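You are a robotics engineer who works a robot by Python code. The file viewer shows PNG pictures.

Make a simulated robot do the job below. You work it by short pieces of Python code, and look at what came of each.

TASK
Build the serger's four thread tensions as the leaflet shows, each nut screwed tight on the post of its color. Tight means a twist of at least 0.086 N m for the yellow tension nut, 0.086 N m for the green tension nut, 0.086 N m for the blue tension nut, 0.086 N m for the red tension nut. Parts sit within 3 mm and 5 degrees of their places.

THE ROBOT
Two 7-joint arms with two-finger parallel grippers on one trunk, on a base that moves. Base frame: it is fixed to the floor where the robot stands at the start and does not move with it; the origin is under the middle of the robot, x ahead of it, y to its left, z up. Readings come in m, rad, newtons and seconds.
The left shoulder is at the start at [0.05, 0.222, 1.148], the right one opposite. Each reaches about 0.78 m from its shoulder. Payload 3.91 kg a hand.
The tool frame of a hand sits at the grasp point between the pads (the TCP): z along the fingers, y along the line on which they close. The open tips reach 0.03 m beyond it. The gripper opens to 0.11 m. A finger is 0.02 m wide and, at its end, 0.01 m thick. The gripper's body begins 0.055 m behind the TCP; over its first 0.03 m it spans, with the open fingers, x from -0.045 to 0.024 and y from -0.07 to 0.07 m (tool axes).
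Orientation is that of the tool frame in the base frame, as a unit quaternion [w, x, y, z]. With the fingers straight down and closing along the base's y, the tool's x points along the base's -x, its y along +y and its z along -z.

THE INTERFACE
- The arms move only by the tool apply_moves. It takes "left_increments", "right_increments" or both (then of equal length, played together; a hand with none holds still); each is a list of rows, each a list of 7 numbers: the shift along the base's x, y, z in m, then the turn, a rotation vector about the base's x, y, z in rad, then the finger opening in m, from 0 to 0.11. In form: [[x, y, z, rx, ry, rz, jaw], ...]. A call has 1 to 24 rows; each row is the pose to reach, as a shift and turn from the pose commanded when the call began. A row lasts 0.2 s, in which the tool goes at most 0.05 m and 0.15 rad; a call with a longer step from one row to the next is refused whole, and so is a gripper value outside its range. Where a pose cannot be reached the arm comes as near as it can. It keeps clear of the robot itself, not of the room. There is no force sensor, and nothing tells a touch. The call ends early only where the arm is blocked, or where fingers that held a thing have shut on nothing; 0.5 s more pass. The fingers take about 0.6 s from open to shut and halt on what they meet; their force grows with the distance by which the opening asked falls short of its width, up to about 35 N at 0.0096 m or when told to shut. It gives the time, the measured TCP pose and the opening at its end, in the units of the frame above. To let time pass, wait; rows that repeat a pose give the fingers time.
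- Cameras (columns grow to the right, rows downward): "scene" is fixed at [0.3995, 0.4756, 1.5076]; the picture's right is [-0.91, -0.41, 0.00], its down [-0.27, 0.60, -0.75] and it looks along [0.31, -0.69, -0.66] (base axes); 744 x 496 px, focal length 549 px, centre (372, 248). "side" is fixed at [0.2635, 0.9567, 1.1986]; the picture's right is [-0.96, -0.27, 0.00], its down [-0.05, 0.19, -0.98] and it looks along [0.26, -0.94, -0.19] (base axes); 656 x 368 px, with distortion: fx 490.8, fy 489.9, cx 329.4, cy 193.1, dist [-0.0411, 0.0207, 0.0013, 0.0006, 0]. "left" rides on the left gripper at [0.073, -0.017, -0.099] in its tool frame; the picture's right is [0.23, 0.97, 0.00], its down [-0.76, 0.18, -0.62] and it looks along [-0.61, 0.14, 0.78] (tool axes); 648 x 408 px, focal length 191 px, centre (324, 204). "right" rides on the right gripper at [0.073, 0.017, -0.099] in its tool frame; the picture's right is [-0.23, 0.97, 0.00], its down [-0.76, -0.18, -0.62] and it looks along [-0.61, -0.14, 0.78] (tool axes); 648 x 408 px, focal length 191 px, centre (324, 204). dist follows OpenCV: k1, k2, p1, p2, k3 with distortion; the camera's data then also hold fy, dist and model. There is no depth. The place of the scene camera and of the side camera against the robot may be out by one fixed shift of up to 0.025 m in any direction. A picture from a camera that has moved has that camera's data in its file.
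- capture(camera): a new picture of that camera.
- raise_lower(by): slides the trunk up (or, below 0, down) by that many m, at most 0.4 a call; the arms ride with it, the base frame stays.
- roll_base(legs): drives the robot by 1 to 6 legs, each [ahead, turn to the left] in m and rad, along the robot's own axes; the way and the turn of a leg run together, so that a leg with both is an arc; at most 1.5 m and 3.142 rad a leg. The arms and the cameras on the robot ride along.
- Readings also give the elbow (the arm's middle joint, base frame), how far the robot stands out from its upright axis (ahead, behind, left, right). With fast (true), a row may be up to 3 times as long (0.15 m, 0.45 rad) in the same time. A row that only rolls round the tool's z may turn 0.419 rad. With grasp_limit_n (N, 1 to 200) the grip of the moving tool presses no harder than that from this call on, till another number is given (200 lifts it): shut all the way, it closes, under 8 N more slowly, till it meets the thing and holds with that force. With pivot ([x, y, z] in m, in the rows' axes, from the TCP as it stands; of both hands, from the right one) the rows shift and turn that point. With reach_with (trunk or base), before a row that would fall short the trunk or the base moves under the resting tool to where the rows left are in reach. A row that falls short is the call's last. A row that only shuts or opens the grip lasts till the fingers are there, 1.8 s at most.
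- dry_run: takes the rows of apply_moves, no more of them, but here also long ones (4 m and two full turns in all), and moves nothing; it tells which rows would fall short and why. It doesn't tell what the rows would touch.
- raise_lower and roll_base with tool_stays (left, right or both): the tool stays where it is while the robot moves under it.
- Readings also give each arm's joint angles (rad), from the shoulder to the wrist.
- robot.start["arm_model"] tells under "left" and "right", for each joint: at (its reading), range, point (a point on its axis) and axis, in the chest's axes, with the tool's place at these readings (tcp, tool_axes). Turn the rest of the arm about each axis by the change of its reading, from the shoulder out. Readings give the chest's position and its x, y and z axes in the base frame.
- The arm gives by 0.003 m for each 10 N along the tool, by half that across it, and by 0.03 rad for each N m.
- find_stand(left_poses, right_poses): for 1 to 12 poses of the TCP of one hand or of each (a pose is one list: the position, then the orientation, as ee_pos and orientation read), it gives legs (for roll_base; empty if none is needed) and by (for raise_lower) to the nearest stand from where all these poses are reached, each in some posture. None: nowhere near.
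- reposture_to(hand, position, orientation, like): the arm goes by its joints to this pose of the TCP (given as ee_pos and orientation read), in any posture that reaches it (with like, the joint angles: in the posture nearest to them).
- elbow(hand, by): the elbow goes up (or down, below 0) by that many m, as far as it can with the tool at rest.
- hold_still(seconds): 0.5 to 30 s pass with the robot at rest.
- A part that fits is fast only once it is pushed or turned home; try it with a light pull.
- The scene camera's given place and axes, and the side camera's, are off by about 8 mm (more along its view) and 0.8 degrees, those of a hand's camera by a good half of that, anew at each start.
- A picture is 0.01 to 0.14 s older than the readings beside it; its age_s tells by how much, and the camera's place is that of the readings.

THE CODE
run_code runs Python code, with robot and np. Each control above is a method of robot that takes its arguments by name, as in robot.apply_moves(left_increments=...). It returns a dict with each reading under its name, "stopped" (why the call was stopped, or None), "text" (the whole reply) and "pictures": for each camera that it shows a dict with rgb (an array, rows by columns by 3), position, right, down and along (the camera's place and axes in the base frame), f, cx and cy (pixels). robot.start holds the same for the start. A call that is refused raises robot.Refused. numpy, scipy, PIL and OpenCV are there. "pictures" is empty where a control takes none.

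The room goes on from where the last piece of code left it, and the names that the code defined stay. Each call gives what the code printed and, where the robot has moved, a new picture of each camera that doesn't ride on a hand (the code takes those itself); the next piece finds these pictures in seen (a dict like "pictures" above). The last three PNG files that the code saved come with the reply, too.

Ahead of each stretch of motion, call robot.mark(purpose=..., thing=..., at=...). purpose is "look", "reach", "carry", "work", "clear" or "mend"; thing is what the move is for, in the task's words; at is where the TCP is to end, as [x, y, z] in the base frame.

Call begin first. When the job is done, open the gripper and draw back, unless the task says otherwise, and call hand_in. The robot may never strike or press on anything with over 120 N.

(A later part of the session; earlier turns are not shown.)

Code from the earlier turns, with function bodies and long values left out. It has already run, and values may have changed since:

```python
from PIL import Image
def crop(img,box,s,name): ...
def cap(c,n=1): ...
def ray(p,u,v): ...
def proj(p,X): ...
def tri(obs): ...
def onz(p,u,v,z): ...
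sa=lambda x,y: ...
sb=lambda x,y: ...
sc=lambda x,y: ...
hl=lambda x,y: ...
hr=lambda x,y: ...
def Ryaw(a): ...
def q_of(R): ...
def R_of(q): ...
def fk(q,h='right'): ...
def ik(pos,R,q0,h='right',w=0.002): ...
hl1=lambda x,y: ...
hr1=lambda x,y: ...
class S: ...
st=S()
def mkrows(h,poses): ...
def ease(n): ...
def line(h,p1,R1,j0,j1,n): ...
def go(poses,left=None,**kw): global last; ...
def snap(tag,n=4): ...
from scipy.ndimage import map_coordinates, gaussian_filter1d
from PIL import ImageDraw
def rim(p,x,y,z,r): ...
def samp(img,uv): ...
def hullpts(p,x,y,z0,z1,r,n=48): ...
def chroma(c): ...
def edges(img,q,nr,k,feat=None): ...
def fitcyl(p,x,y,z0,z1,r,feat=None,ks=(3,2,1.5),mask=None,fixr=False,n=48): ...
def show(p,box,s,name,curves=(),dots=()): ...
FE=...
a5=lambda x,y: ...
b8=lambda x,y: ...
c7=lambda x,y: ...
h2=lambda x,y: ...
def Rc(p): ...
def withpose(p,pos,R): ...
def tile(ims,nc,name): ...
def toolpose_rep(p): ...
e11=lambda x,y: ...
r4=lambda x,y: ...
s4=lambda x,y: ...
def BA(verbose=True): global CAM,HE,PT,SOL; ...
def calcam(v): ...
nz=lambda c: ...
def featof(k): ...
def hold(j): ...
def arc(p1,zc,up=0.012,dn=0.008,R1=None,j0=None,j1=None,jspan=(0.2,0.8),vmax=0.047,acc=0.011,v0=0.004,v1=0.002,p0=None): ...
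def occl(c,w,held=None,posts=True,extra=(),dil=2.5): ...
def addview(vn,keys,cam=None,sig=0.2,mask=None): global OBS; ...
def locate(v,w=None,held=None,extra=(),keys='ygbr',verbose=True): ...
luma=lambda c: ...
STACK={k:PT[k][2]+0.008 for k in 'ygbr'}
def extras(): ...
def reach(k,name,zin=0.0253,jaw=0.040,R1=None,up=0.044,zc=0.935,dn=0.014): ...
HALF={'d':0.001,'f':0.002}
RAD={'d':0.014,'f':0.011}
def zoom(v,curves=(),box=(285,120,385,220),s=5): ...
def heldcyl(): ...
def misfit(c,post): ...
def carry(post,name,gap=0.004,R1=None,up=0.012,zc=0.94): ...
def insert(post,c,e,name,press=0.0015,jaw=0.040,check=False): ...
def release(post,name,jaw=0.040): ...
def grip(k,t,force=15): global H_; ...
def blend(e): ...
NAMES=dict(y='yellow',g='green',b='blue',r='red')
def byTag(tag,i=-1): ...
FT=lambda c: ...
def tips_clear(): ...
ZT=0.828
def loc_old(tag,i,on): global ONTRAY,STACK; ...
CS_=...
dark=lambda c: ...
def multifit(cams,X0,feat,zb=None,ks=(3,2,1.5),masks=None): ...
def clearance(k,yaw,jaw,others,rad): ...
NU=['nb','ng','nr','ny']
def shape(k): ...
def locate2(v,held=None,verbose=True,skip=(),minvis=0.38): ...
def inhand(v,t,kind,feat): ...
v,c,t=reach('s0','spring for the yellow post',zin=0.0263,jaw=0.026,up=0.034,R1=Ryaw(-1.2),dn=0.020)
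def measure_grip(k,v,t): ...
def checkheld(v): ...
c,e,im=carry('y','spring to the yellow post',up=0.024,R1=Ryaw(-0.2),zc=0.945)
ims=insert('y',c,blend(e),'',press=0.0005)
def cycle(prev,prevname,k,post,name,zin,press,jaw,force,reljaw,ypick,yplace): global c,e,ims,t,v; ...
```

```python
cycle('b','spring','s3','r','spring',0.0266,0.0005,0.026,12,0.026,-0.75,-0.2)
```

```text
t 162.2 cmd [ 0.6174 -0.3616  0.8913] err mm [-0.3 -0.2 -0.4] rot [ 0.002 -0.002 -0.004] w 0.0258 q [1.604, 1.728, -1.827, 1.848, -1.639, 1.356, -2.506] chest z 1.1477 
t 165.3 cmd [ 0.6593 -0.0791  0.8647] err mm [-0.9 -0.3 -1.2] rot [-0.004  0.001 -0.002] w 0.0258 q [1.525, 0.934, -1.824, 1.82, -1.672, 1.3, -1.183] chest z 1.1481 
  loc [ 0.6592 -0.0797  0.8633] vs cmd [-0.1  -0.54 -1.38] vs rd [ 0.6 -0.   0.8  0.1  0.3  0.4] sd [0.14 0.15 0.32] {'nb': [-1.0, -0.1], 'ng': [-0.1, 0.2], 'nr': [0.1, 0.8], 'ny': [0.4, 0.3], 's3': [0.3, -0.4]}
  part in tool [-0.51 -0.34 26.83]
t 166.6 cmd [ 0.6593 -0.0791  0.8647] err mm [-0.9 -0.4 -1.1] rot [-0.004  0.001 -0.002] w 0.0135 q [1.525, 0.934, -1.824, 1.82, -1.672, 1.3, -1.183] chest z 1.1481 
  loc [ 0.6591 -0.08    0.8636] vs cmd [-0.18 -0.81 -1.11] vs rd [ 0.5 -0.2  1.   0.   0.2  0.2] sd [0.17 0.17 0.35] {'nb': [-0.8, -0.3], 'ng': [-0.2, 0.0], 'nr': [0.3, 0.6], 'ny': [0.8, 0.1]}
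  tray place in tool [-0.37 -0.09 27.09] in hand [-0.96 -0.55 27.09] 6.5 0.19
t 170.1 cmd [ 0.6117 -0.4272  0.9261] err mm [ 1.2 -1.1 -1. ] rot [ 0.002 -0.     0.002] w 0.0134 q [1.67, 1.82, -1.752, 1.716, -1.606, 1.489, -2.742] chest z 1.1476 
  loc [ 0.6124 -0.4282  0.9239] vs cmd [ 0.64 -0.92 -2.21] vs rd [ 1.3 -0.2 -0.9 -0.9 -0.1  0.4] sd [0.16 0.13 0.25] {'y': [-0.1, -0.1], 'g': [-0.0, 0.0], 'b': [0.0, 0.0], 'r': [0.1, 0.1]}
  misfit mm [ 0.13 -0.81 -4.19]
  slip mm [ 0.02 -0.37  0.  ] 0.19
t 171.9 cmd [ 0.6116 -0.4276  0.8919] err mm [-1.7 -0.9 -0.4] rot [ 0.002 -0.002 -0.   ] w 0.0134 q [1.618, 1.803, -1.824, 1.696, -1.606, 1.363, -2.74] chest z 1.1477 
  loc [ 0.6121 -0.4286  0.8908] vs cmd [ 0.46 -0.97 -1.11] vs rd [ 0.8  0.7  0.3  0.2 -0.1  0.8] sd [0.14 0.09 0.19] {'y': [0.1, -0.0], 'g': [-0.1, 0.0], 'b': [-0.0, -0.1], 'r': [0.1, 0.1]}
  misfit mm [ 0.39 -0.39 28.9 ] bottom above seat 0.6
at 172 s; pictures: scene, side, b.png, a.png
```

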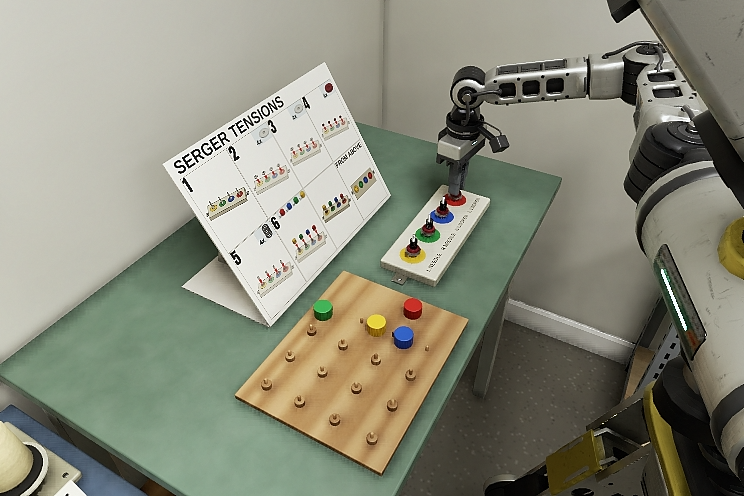

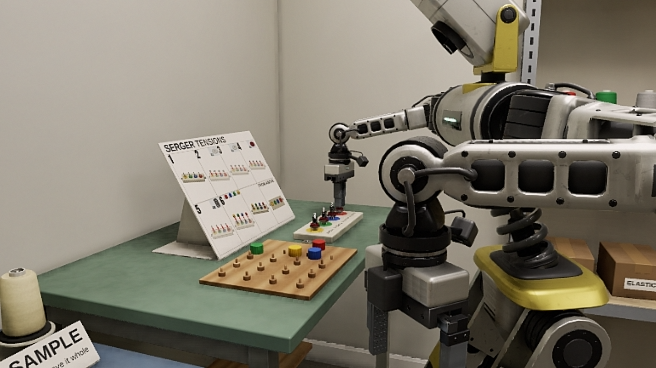

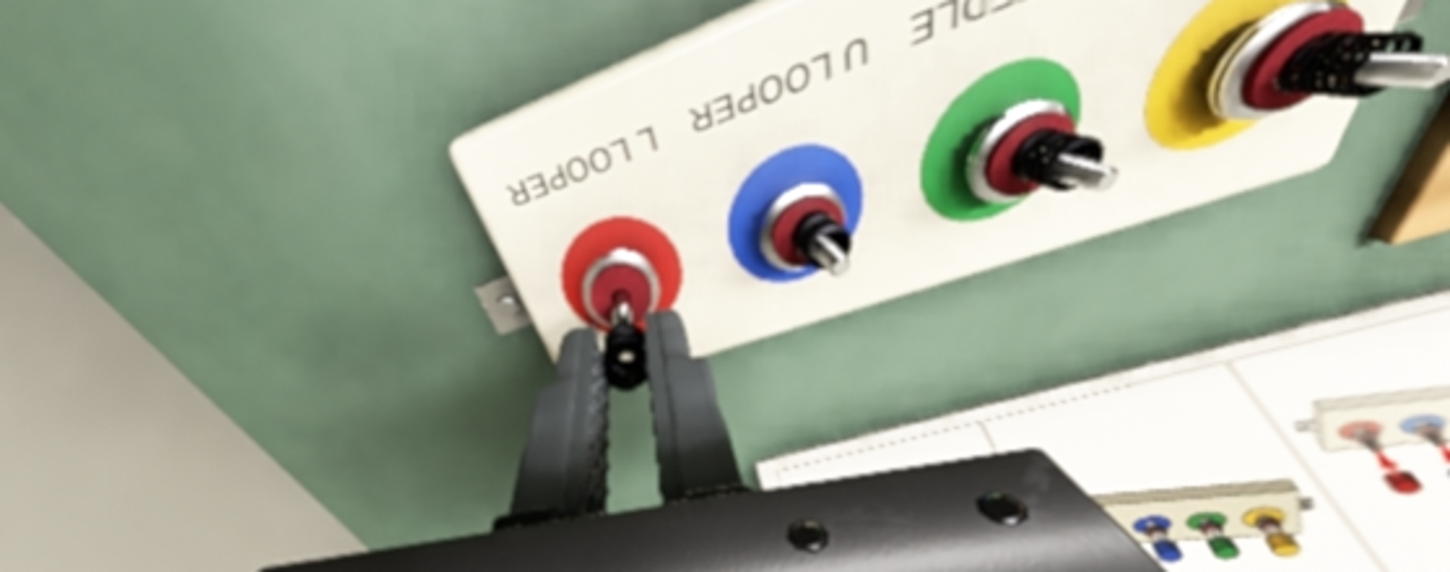

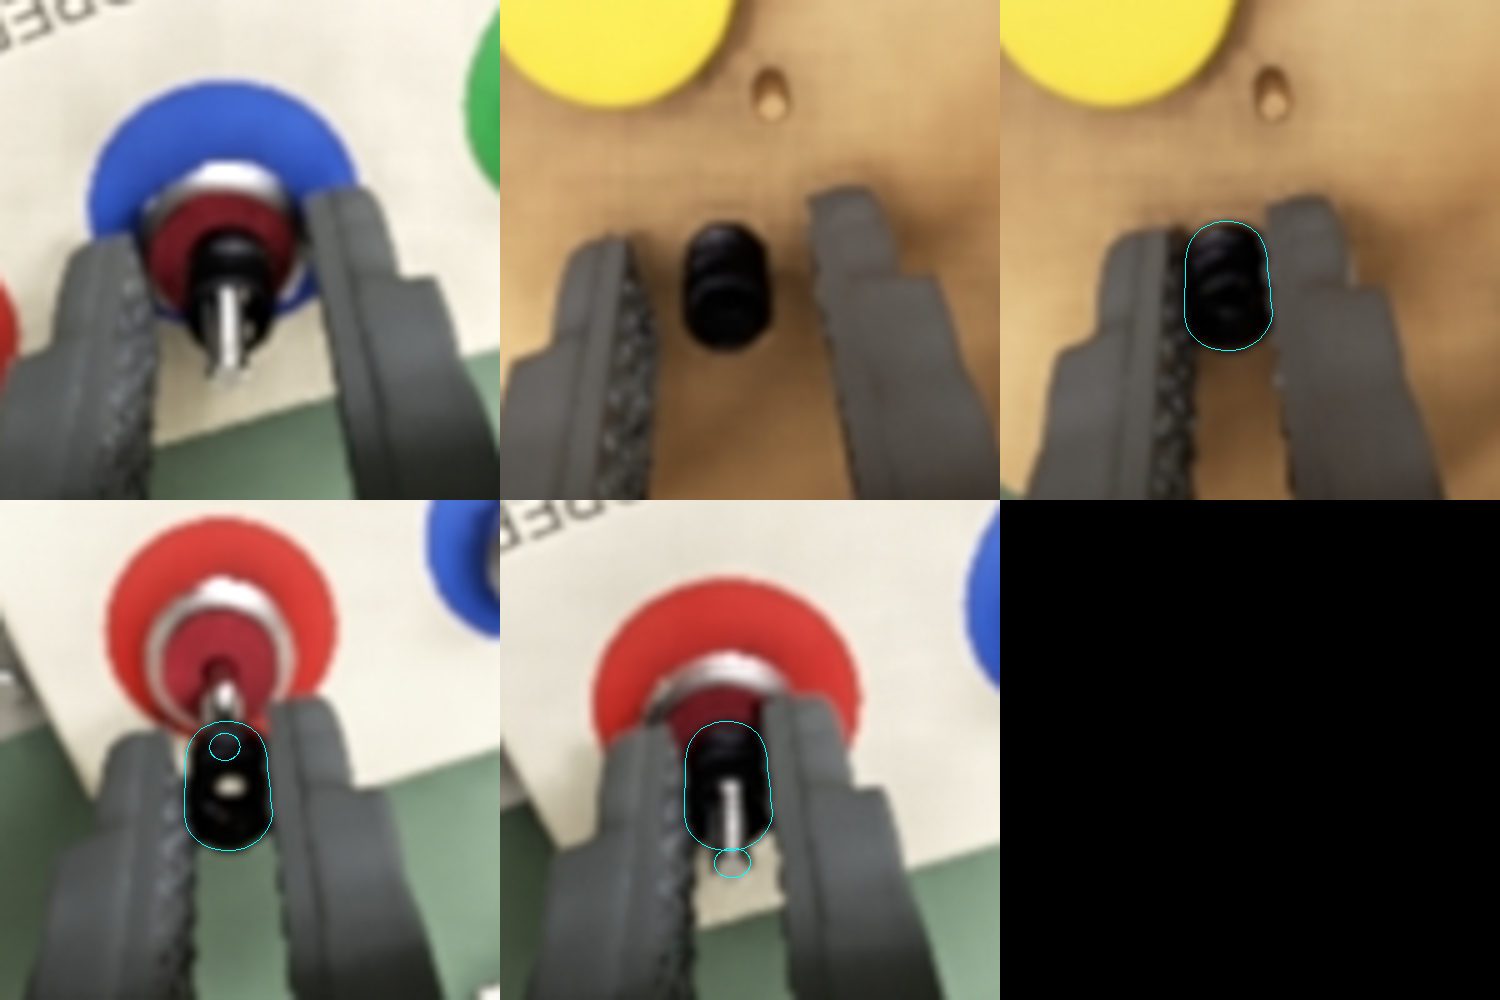

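```python
CS_['s0']=loc_old('at s0',0,['s3']);CS_['f3']=loc_old('at f3',0,['s3']);CS_['s2']=loc_old('at s2',0,['s3']);CS_['s3']=loc_old('at s3',0,[])
ims=[]
for k,vs in dict(nb=['scene','s0','f3','R2','L1','d4'],nr=['scene','f3','R2','hy','f1'],ng=['scene','s0','hy','L1','hg'],ny=['scene','s0','f3','hy','L1']).items():
    cams=[CS_[n] for n in vs]; X,rms=multifit(cams,[*PT[k][:2],ZT,ZT+0.02,0.014],None,ks=(2,1.5,1.5)); print(k,X,X[3]-X[2],rms,PT[k])
    for cc in cams[1:4]:
        u,w=proj(cc,[X[0],X[1],(X[2]+X[3])/2]).astype(int); ims.append(zoom(cc,[hullpts(cc,*X)[0],rim(cc,X[0],X[1],X[3],X[4])],(u-45,w-40,u+45,w+40),4))
tile(ims,3,'c.png')
HALF['n']=0.010; RAD['n']=0.014
ims=[release('r','spring on the red post',jaw=0.026)]
v,c,t=reach('ny','yellow tension nut',zin=0.0248,jaw=0.040,up=0.026,R1=Ryaw(0.0),dn=0.022); ims.append(zoom(c))
tile(ims,3,'a.png'); show(c,(0,0,648,330),2.4,'b.png',c['Q'])
```

```text
nb [ 0.5727 -0.0443  0.8289  0.8478  0.0148] 0.018928923563831357 0.33280085844560675 [ 0.5726 -0.0443  0.8392]
nr [ 0.5815 -0.1071  0.8291  0.8477  0.0148] 0.018606793466645954 0.21531015202841763 [ 0.5814 -0.107   0.8392]
ng [ 0.7136 -0.0439  0.829   0.848   0.0149] 0.01899119385845427 0.33370593126813974 [ 0.7136 -0.0439  0.8392]
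ny [ 0.621  -0.0496  0.8284  0.8482  0.0147] 0.01980993320205171 0.3862276994715761 [ 0.6212 -0.0498  0.8392]
t 172.9 cmd [ 0.6116 -0.4276  0.8919] err mm [-0.8 -1.2 -2. ] rot [ 0.  0. -0.] w 0.0263 q [1.614, 1.801, -1.827, 1.696, -1.609, 1.361, -2.738] chest z 1.1475 
t 176.3 cmd [ 0.6212 -0.0486  0.8656] err mm [-1.1 -1.8 -0.7] rot [ 0.    -0.004 -0.002] w 0.0401 q [1.532, 0.887, -1.843, 1.946, -1.712, 1.299, -1.754] chest z 1.1473 
  loc [ 0.6207 -0.0505  0.864 ] vs cmd [-0.44 -1.94 -1.61] vs rd [ 1.6 -1.3  0.3  0.3  0.1 -0. ] sd [0.17 0.21 0.26] {'y': [0.1, -0.1], 'g': [-0.2, 0.1], 'nb': [0.1, -0.0], 'nr': [-0.5, 0.4], 'ny': [-0.1, 0.9]}
  part in tool [-0.39  0.71 24.79]
at 176 s; pictures: scene, side, c.png, a.png, b.png
```

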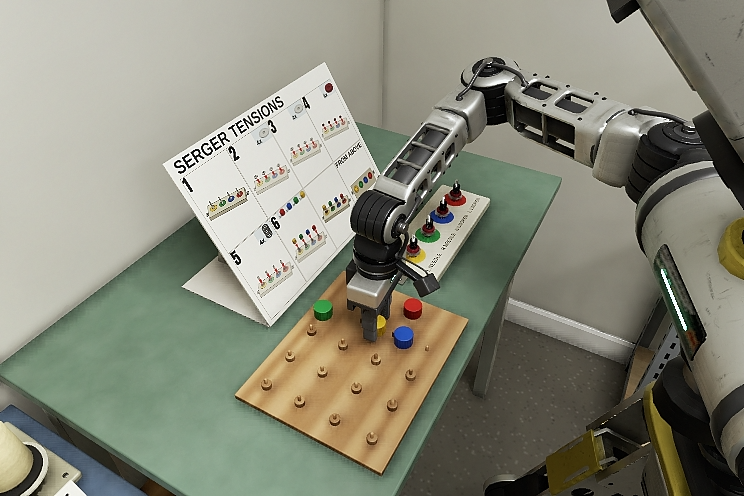

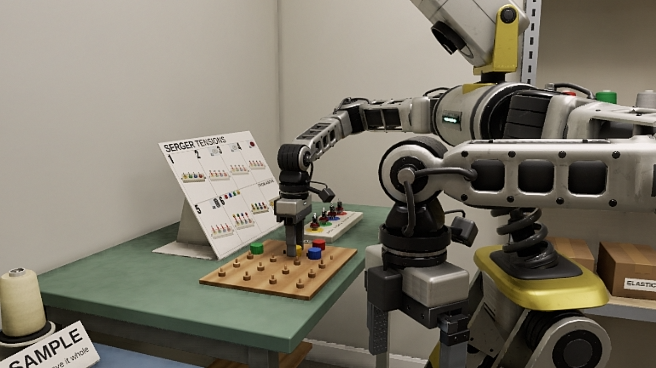

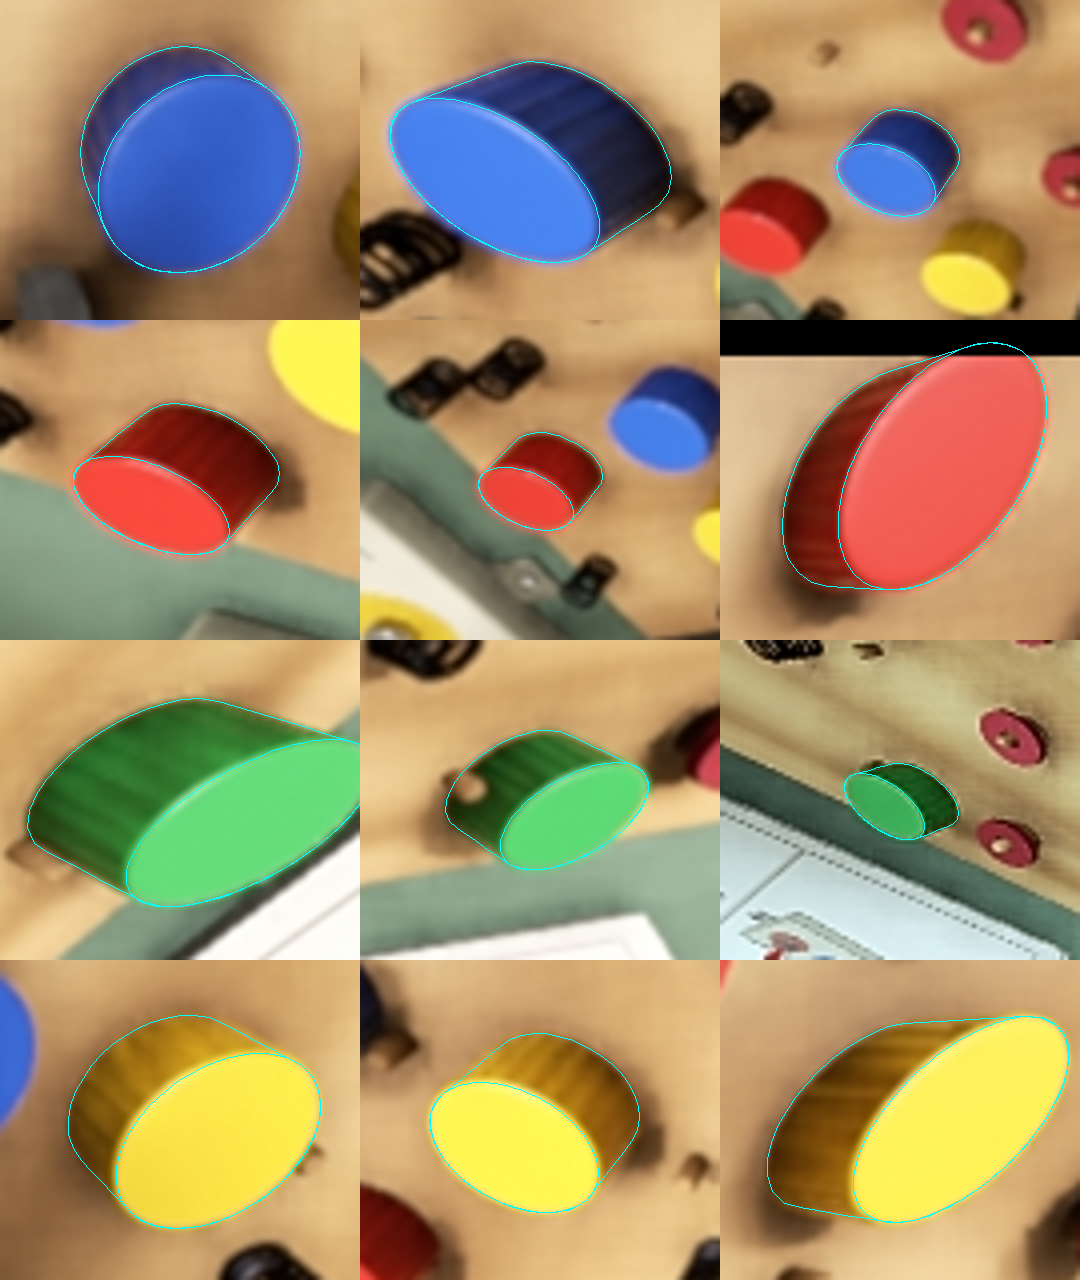

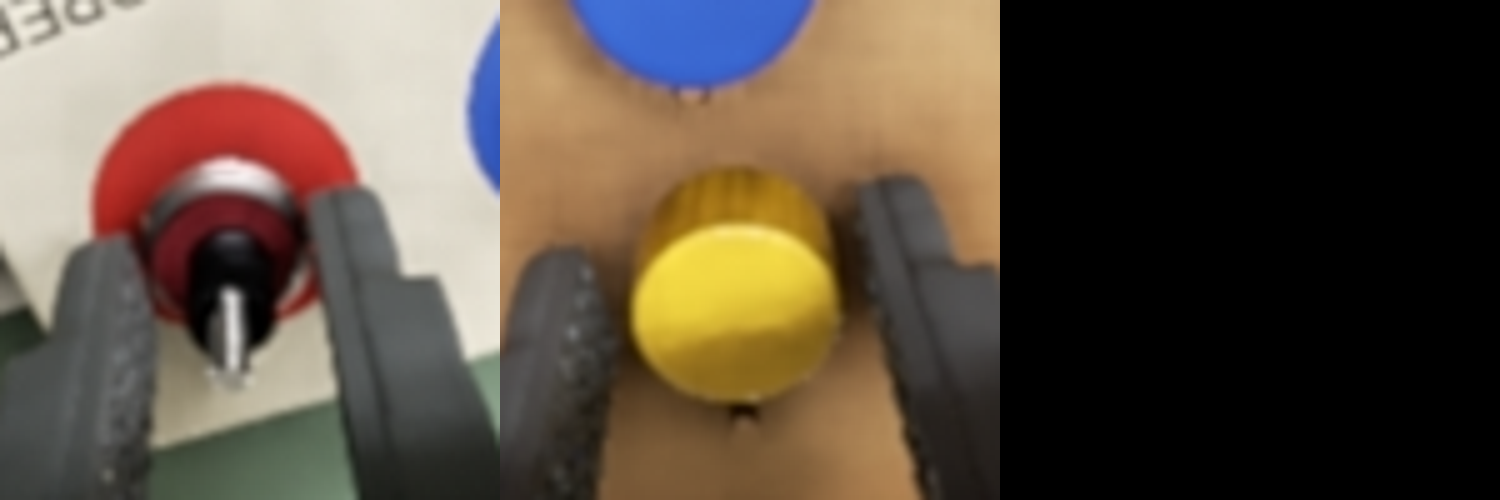

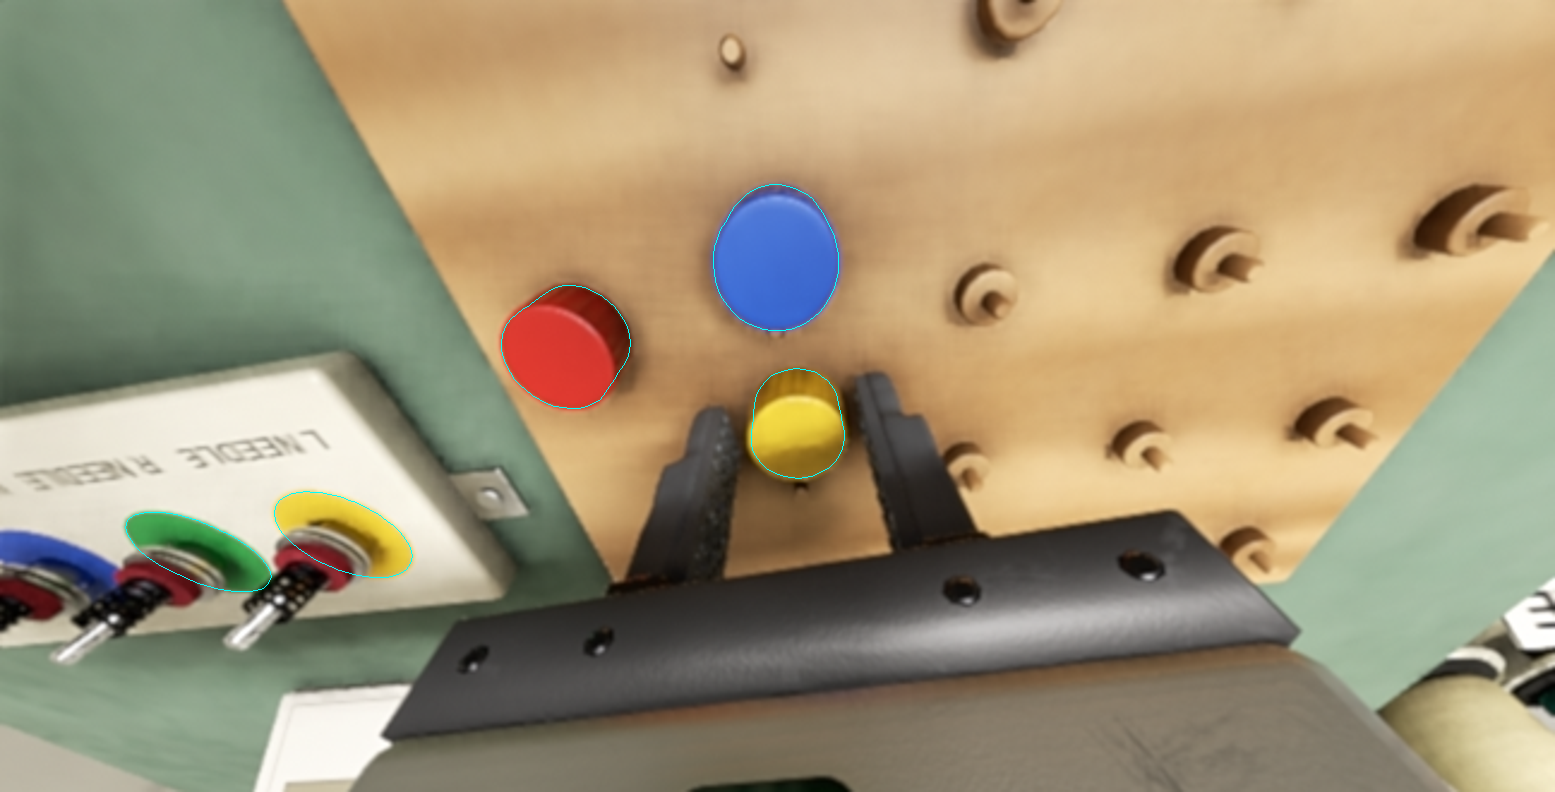

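```python
for k in NU: PT[k][2]=0.8384
RAD['n']=0.015
def shape(k):
    if len(k)==1: return PT[k][2],PT[k][2],0.023
    z=PT[k][2]; return (z-0.0095,z+0.0095,0.0148)
def featof(k): return None if k[0]=='n' else FE[k[0]]
def inhand(v,t,kind,feat):
    m=lambda q,nr:(np.abs(nr@[0.0,1])>0.5)*1.0
    return fitcyl({**HE,'rgb':v['rgb']},t[0],t[1],t[2]-0.0095,t[2]+0.0095,0.0148,None,ks=(2,1.5,1.2),n=72,mask=m,fixr=True)
ims=[grip('ny',t+[0,0,0.0008],15)]
c,e,im=carry('y','yellow tension nut to the yellow post',up=0.024,R1=Ryaw(0.55),zc=0.945); ims.append(im); checkheld(c)
tile(ims,3,'a.png'); show(c,(0,0,648,330),2.4,'b.png',c['Q'])
```

```text
t 177.3 cmd [ 0.6212 -0.0486  0.8656] err mm [-1.3 -1.8 -0.6] rot [ 0.    -0.004 -0.002] w 0.0291 q [1.532, 0.887, -1.843, 1.948, -1.712, 1.299, -1.754] chest z 1.1473 
  loc [ 0.6203 -0.0503  0.8641] vs cmd [-0.85 -1.71 -1.5 ] vs rd [ 1.4 -1.1  0.3 -0.   0.   0.5] sd [0.18 0.23 0.27] {'y': [0.0, -0.0], 'g': [-0.1, 0.1], 'nb': [-0.2, 0.0], 'nr': [-0.2, 0.3]}
  tray place in tool [-0.8   0.47 25.68] in hand [-0.7  -0.25 25.68] 14.8 0.32
t 179.8 cmd [ 0.6285 -0.2306  0.9262] err mm [ 0.1 -1.3 -0.3] rot [ 0.     0.    -0.003] w 0.0291 q [1.628, 1.466, -1.745, 2.018, -1.614, 1.463, -2.833] chest z 1.1473 
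  loc [ 0.6299 -0.2324  0.9241] vs cmd [ 1.34 -1.75 -2.12] vs rd [ 0.4  0.8  0.4  0.7 -0.   0.8] sd [0.13 0.13 0.17] {'y': [-0.1, 0.0], 'g': [-0.0, 0.0], 'b': [0.1, 0.0], 'r': [0.0, -0.0], 'nb': [0.4, -0.2], 'nr': [0.3, -0.1]}
  misfit mm [-0.51  0.05 -4.28]
  slip mm [ 0.57 -0.11  0.  ] 0.23
at 180 s; pictures: scene, side, a.png, b.png
```

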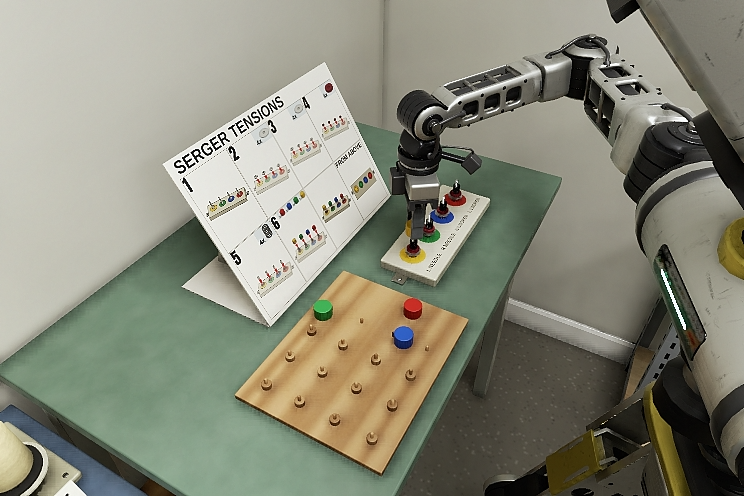

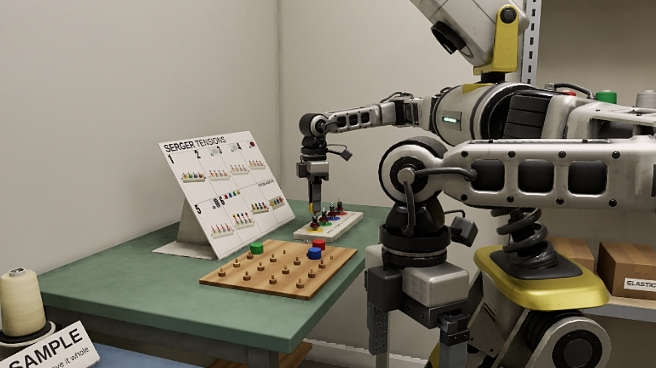

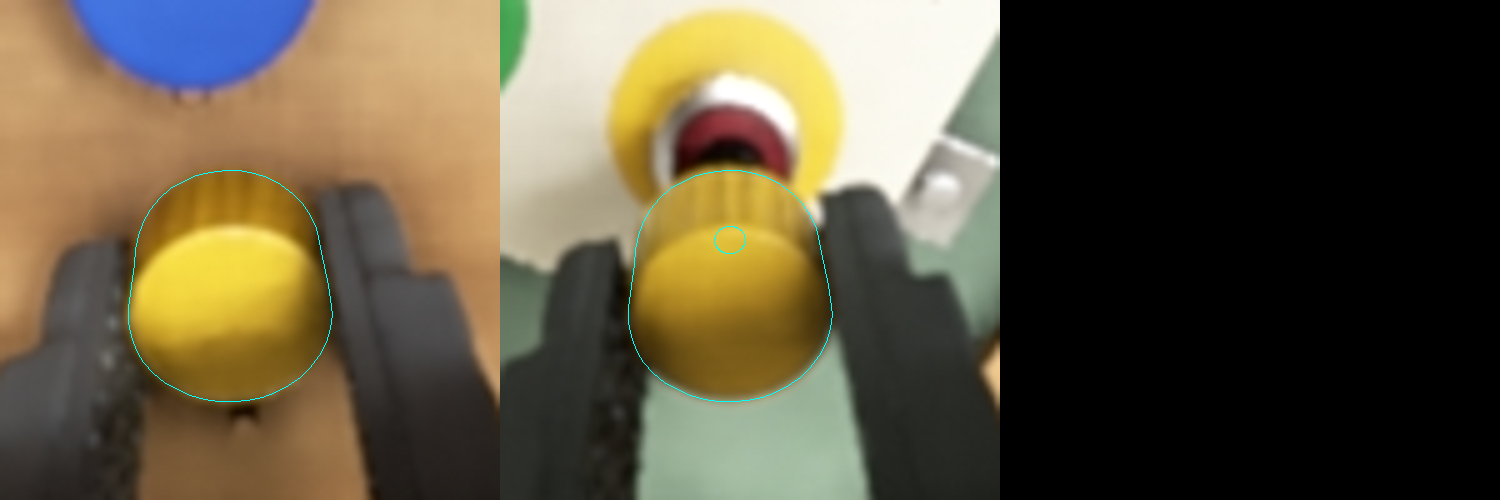

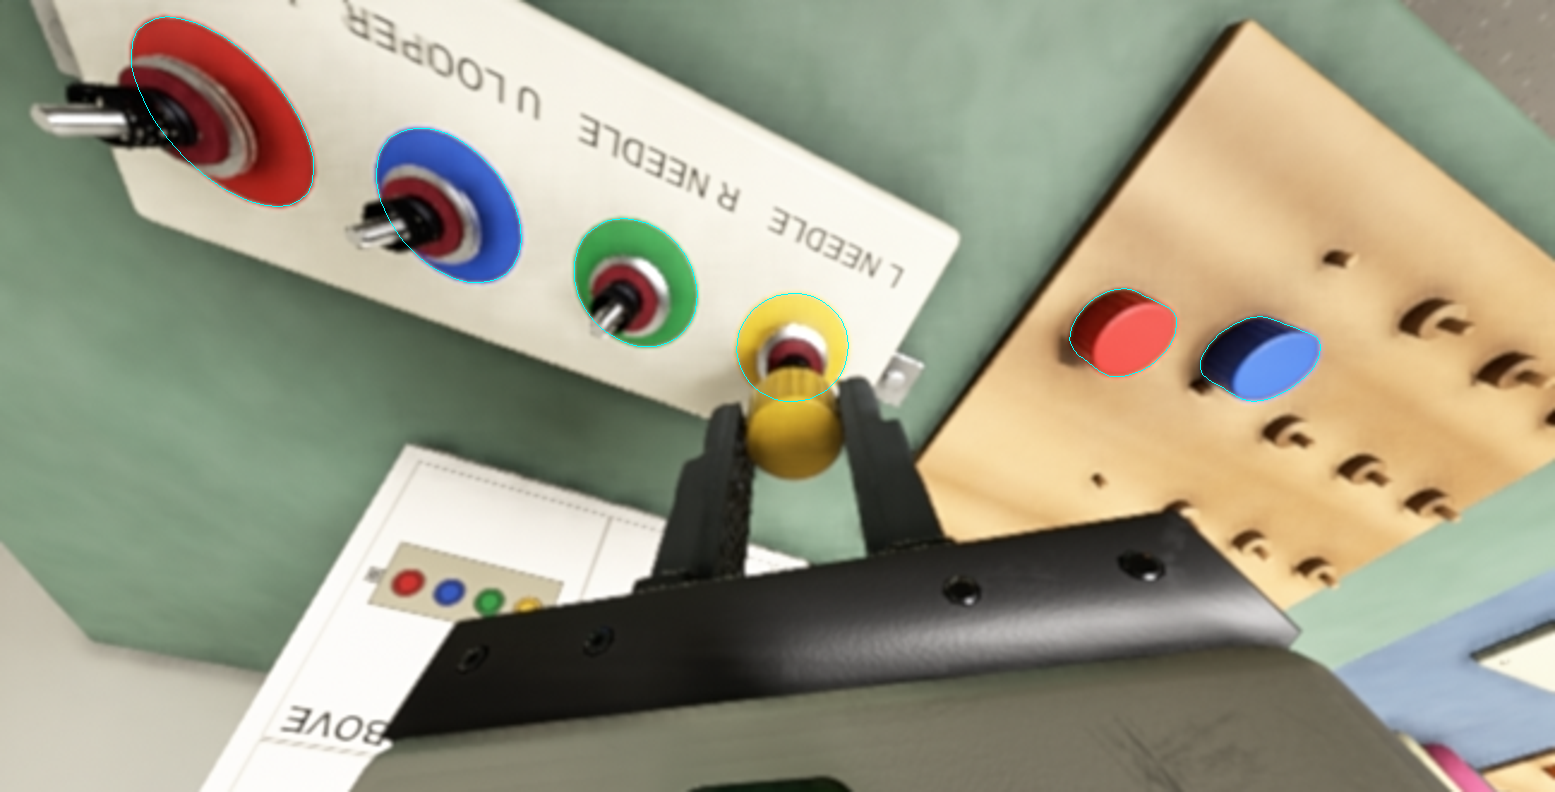

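```python
H_['t'][0]=-0.0004
def nutlook(post,tag,n=6):
    v=snap(tag,n); c=locate2(v,held=heldcyl()); e=misfit(c,post)
    f=inhand(c,H_['t'],'n',None); dyaw=(c['Rt']*st.R['right'].inv()).as_rotvec()
    print('  misfit mm',np.round(e*1000,2),'in hand',np.round(f['X']*1000,2),'rot vs cmd mrad',np.round(dyaw*1000,1))
    return c,e
p=st.p['right']+[-0.0003,0.0001,0]; R=st.R['right']
go([(p-[0,0,d],R,0.0) for d in (0.001,0.003,0.005,0.0073)])
c,e=nutlook('y','nut y 1')
tile([zoom(c,[H_['q']])],1,'a.png')
```

```text
t 181.1 cmd [ 0.6282 -0.2305  0.9189] err mm [-0.1 -1.5 -1.6] rot [ 0.001 -0.002 -0.005] w 0.0291 q [1.611, 1.464, -1.754, 2.019, -1.628, 1.438, -2.826] chest z 1.1473 
  loc [ 0.629  -0.2319  0.9165] vs cmd [ 0.74 -1.33 -2.42] vs rd [ 1.3  0.1  1.1  0.2 -0.1  0.3] sd [0.12 0.12 0.16] {'y': [-0.1, 0.1], 'g': [-0.0, 0.1], 'b': [0.0, 0.0], 'r': [0.0, -0.0], 'nb': [0.2, -0.1], 'nr': [0.2, -0.1]}
  misfit mm [ 0.64 -0.35  3.32] in hand [-0.16 -0.12 25.68] rot vs cmd mrad [ 0.9  0.4 -1.7]
at 181 s; pictures: scene, side, a.png
```

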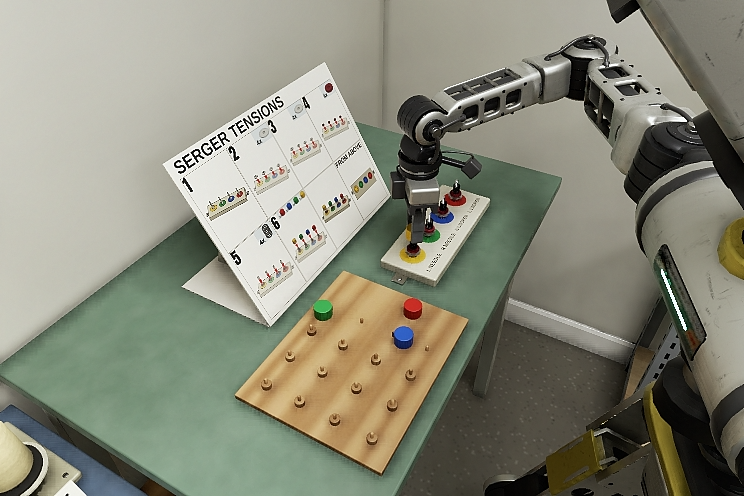

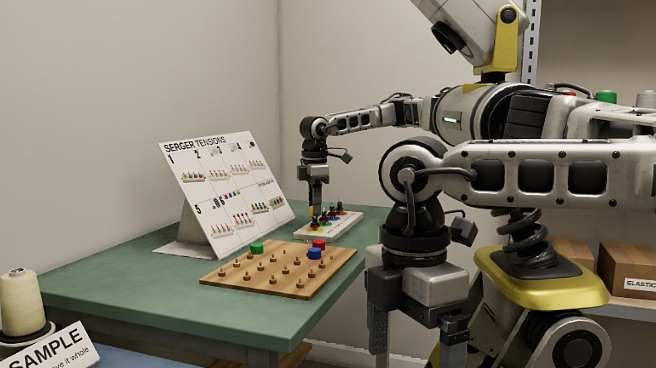

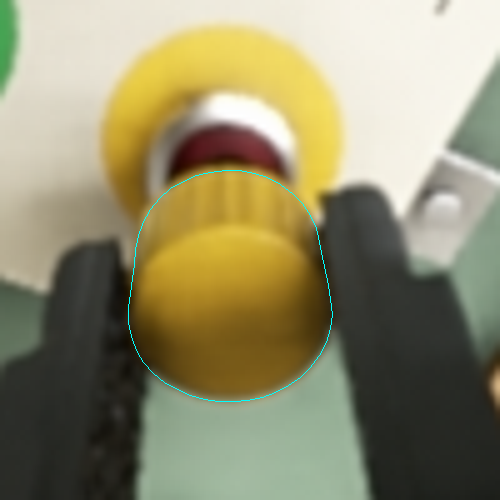

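```python
p=st.p['right']+[0.0003,-0.0001,0]
go([(p-[0,0,d],R,0.0) for d in (0.002,0.004,0.0055)])
c,e=nutlook('y','nut y 2')
S5={k:cap(k,4) for k in ['scene','side']}
tile([zoom(c,[H_['q']]),zoom(S5['side'],[],(290,190,340,240),10),zoom(S5['scene'],[],(385,210,445,270),8)],3,'a.png')
```

```text
t 181.8 cmd [ 0.6285 -0.2306  0.9134] err mm [ 0.9 -2.5  1.1] rot [ 0.001 -0.002 -0.005] w 0.0291 q [1.604, 1.463, -1.758, 2.016, -1.635, 1.428, -2.827] chest z 1.1474 
  loc [ 0.6295 -0.2322  0.9134] vs cmd [ 0.91 -1.59  0.03] vs rd [ 0.8 -0.9  0.2  0.1 -0.1  0.4] sd [0.12 0.11 0.15] {'y': [-0.2, 0.0], 'g': [-0.0, 0.0], 'b': [0.0, -0.0], 'r': [0.0, -0.0], 'nb': [0.2, -0.1], 'nr': [0.1, -0.1]}
  misfit mm [0.11 0.02 6.37] in hand [-0.05 -0.12 25.68] rot vs cmd mrad [ 0.8 -1.2 -2.1]
at 182 s; pictures: scene, side, a.png
```

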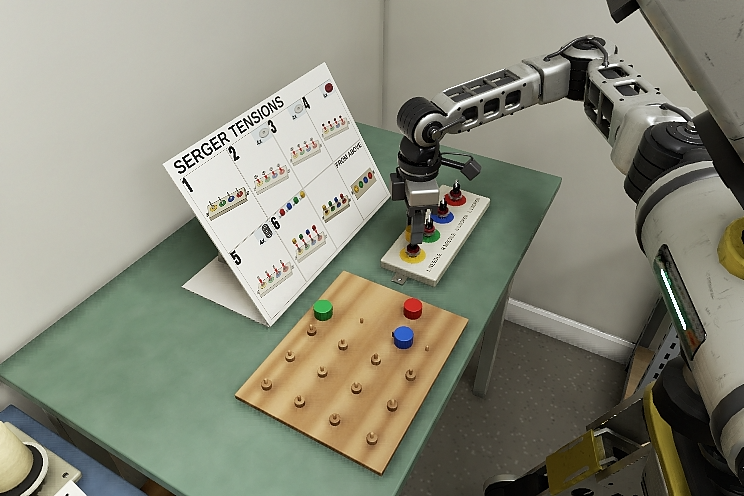

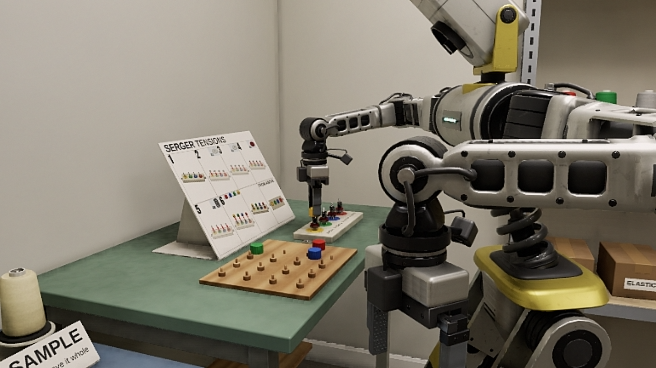

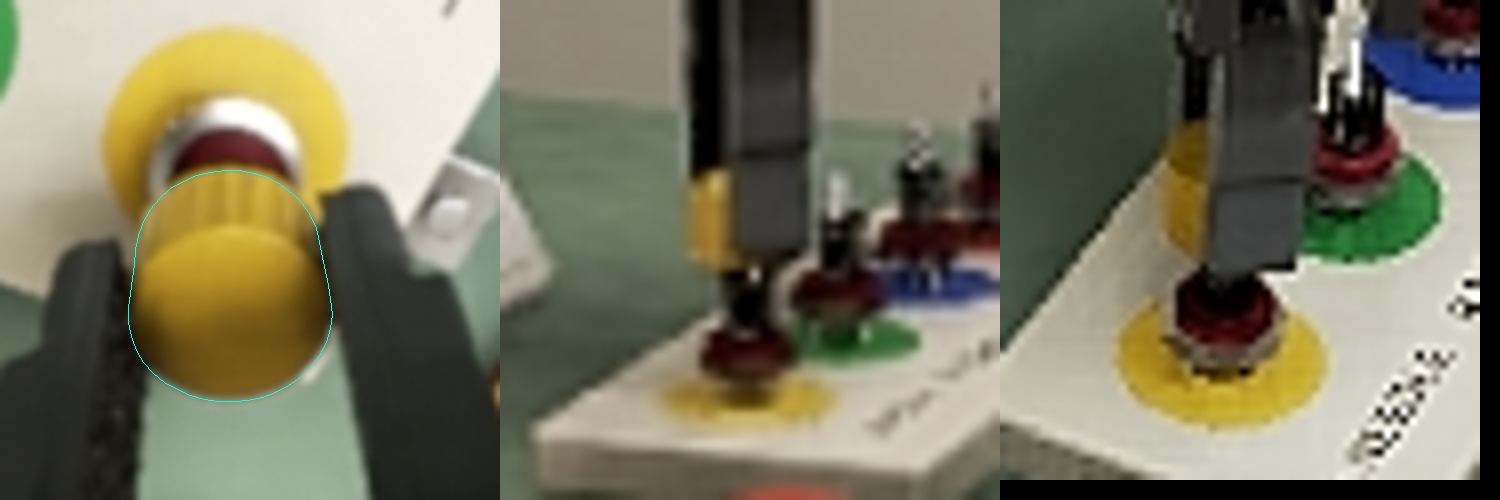

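```python
ANG=np.radians(np.arange(-60,81,1.0))
def streak(v,t=None):
    t=H_['t'] if t is None else t
    zs=np.linspace(-0.0062,0.0072,14)
    X=np.stack([np.c_[t[0]+0.015*np.cos(ANG),t[1]+0.015*np.sin(ANG),np.full(len(ANG),t[2]+z)] for z in zs])
    g=np.log(samp(v['rgb'],proj(HE,X)).sum(-1)+20).mean(0); g=gaussian_filter1d(g,1)-gaussian_filter1d(g,7,mode='nearest')
    return g
def shift_of(a,b,m=70):
    out=[]
    for s in range(-m,m+1):
        x=a[10:-10];y=b[10:-10]
        x,y=(x[:len(x)-s],y[s:]) if s>=0 else (x[-s:],y[:len(y)+s])
        out.append((np.corrcoef(x,y)[0,1],s))
    return [(round(c,2),s) for c,s in sorted(out,reverse=True)[:2]],'at0',round(out[m][0],2)
def yaw_now(): return st.yaw
st.yaw=0.55
def turn(da,dz=0.0,step=0.4,jaw=None,dxy=(0,0),**kw):
    n=int(np.ceil(abs(da)/step-1e-9))+1; w=np.ones(n); w[0]=w[-1]=0.5; s=np.cumsum(w)/w.sum(); p=st.p['right'].copy(); j=st.j if jaw is None else jaw
    rows=[(p+np.array([dxy[0],dxy[1],dz])*a,Ryaw(st.yaw+da*a),j) for a in s]
    inc=[[dxy[0]*a,dxy[1]*a,dz*a,0,0,da*a,j] for a in s]
    global mkrows
    old=mkrows; mkrows=lambda h,poses:inc
    try: r=go(rows,**kw)
    finally: mkrows=old
    st.yaw+=da; return r
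inc=[[0,0,0,0,0,-0.4*i,0.0] for i in range(1,15)]
print(robot.dry_run(right_increments=inc)['text'])
s0=streak(c)
robot.mark(purpose='work',thing='yellow tension nut',at=[0.6299,-0.232,0.9075])
turn(-2.8)
c,e=nutlook('y','nut y 3'); s1=streak(c); print(shift_of(s0,s1))
show(c,(0,0,648,330),2.4,'b.png',c['Q'])
tile([zoom(byTag('nut y 2'),[],(300,140,360,210),10),zoom(c,[],(300,140,360,210),10)],2,'a.png')
```

```text
every row is in reach
t 183.8 cmd [ 0.6285 -0.2306  0.9134] err mm [ 0.8 -1.7  0.4] rot [-0.    -0.004 -0.   ] w 0.0291 q [1.475, 1.459, -1.63, 2.014, -1.651, 1.435, -0.028] chest z 1.1512 
  loc [ 0.6302 -0.2316  0.9133] vs cmd [ 1.65 -0.97 -0.04] vs rd [-1.2 -0.2  0.4  0.4  0.3  1.3] sd [0.22 0.18 0.31] {'y': [0.0, -0.2], 'nb': [-0.3, 0.8], 'nr': [-0.0, 0.4]}
  misfit mm [-0.17 -0.03  6.44] in hand [-0.13  0.1  25.68] rot vs cmd mrad [-0.7 -4.7  2.1]
([(np.float64(0.76), -23), (np.float64(0.72), -24)], 'at0', np.float64(-0.05))
at 184 s; pictures: scene, side, b.png, a.png
```

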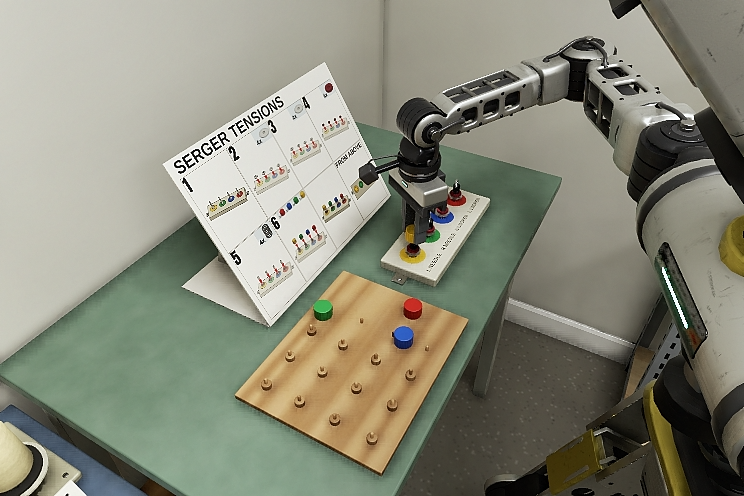

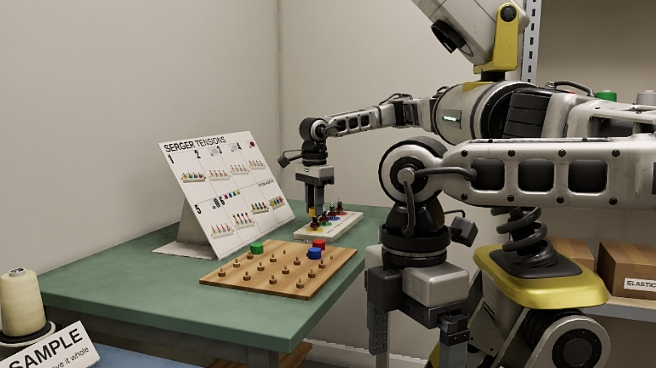

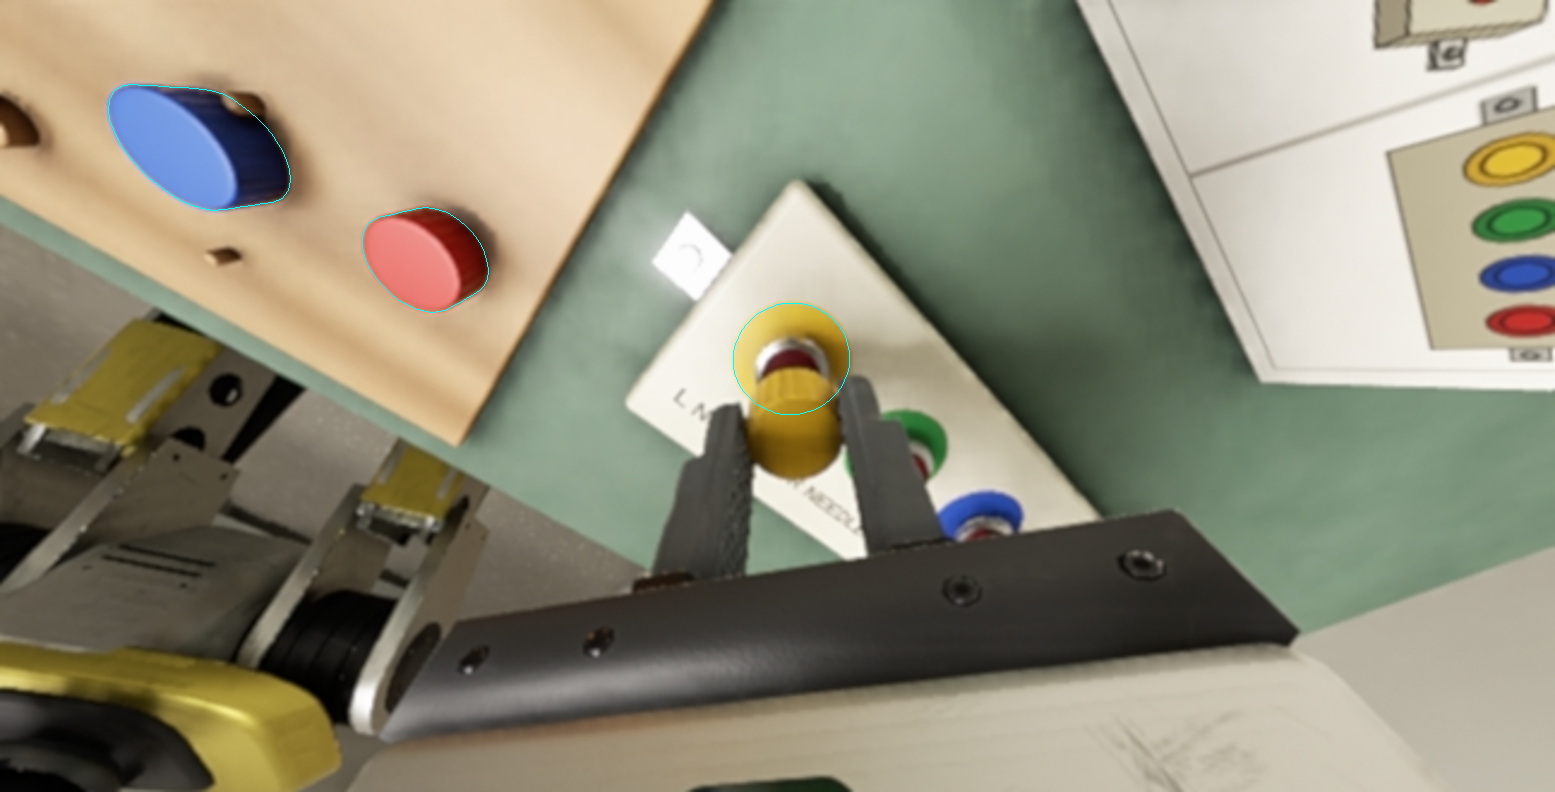

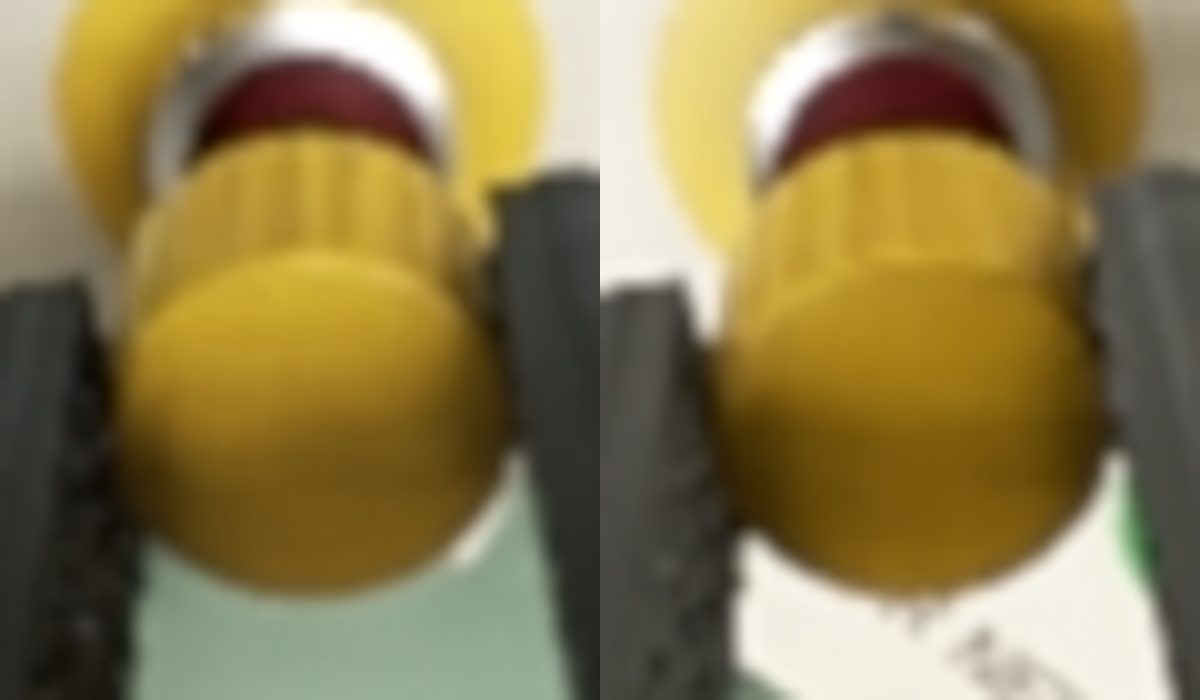

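```python
def unwrap(v,t=None):
    t=H_['t'] if t is None else t
    zs=np.linspace(0.009,-0.009,16)
    X=np.stack([np.c_[t[0]+0.015*np.cos(ANG),t[1]+0.015*np.sin(ANG),np.full(len(ANG),t[2]+z)] for z in zs])
    g=np.log(samp(v['rgb'],proj(HE,X)).sum(-1)+20); g=g-gaussian_filter1d(g,8,axis=1,mode='nearest')
    im=Image.fromarray(np.clip(128+g*1500,0,255).astype(np.uint8)).resize((141*8,110),Image.BICUBIC).convert('RGB'); ImageDraw.Draw(im).text((4,4),v['tag'],fill=(255,0,0)); return im
vs=[byTag(x) for x in ['grip ny','hover y','nut y 1','nut y 2','nut y 3']]
tile([unwrap(x) for x in vs],1,'a.png')
for a,b in zip(vs,vs[1:]): print(a['tag'],b['tag'],shift_of(streak(a),streak(b)))
S6={k:cap(k,6) for k in ['scene','side']}
tile([zoom(S5['side'],[],(290,190,340,240),10),zoom(S6['side'],[],(290,190,340,240),10),zoom(S5['scene'],[],(385,210,445,270),8),zoom(S6['scene'],[],(385,210,445,270),8)],2,'b.png')
```

```text
grip ny hover y ([(np.float64(0.68), 16), (np.float64(0.64), 17)], 'at0', np.float64(0.53))
hover y nut y 1 ([(np.float64(0.99), 0), (np.float64(0.95), -1)], 'at0', np.float64(0.99))
nut y 1 nut y 2 ([(np.float64(0.96), 0), (np.float64(0.94), 1)], 'at0', np.float64(0.96))
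nut y 2 nut y 3 ([(np.float64(0.76), -23), (np.float64(0.72), -24)], 'at0', np.float64(-0.05))
at 184 s; pictures: a.png, b.png
```

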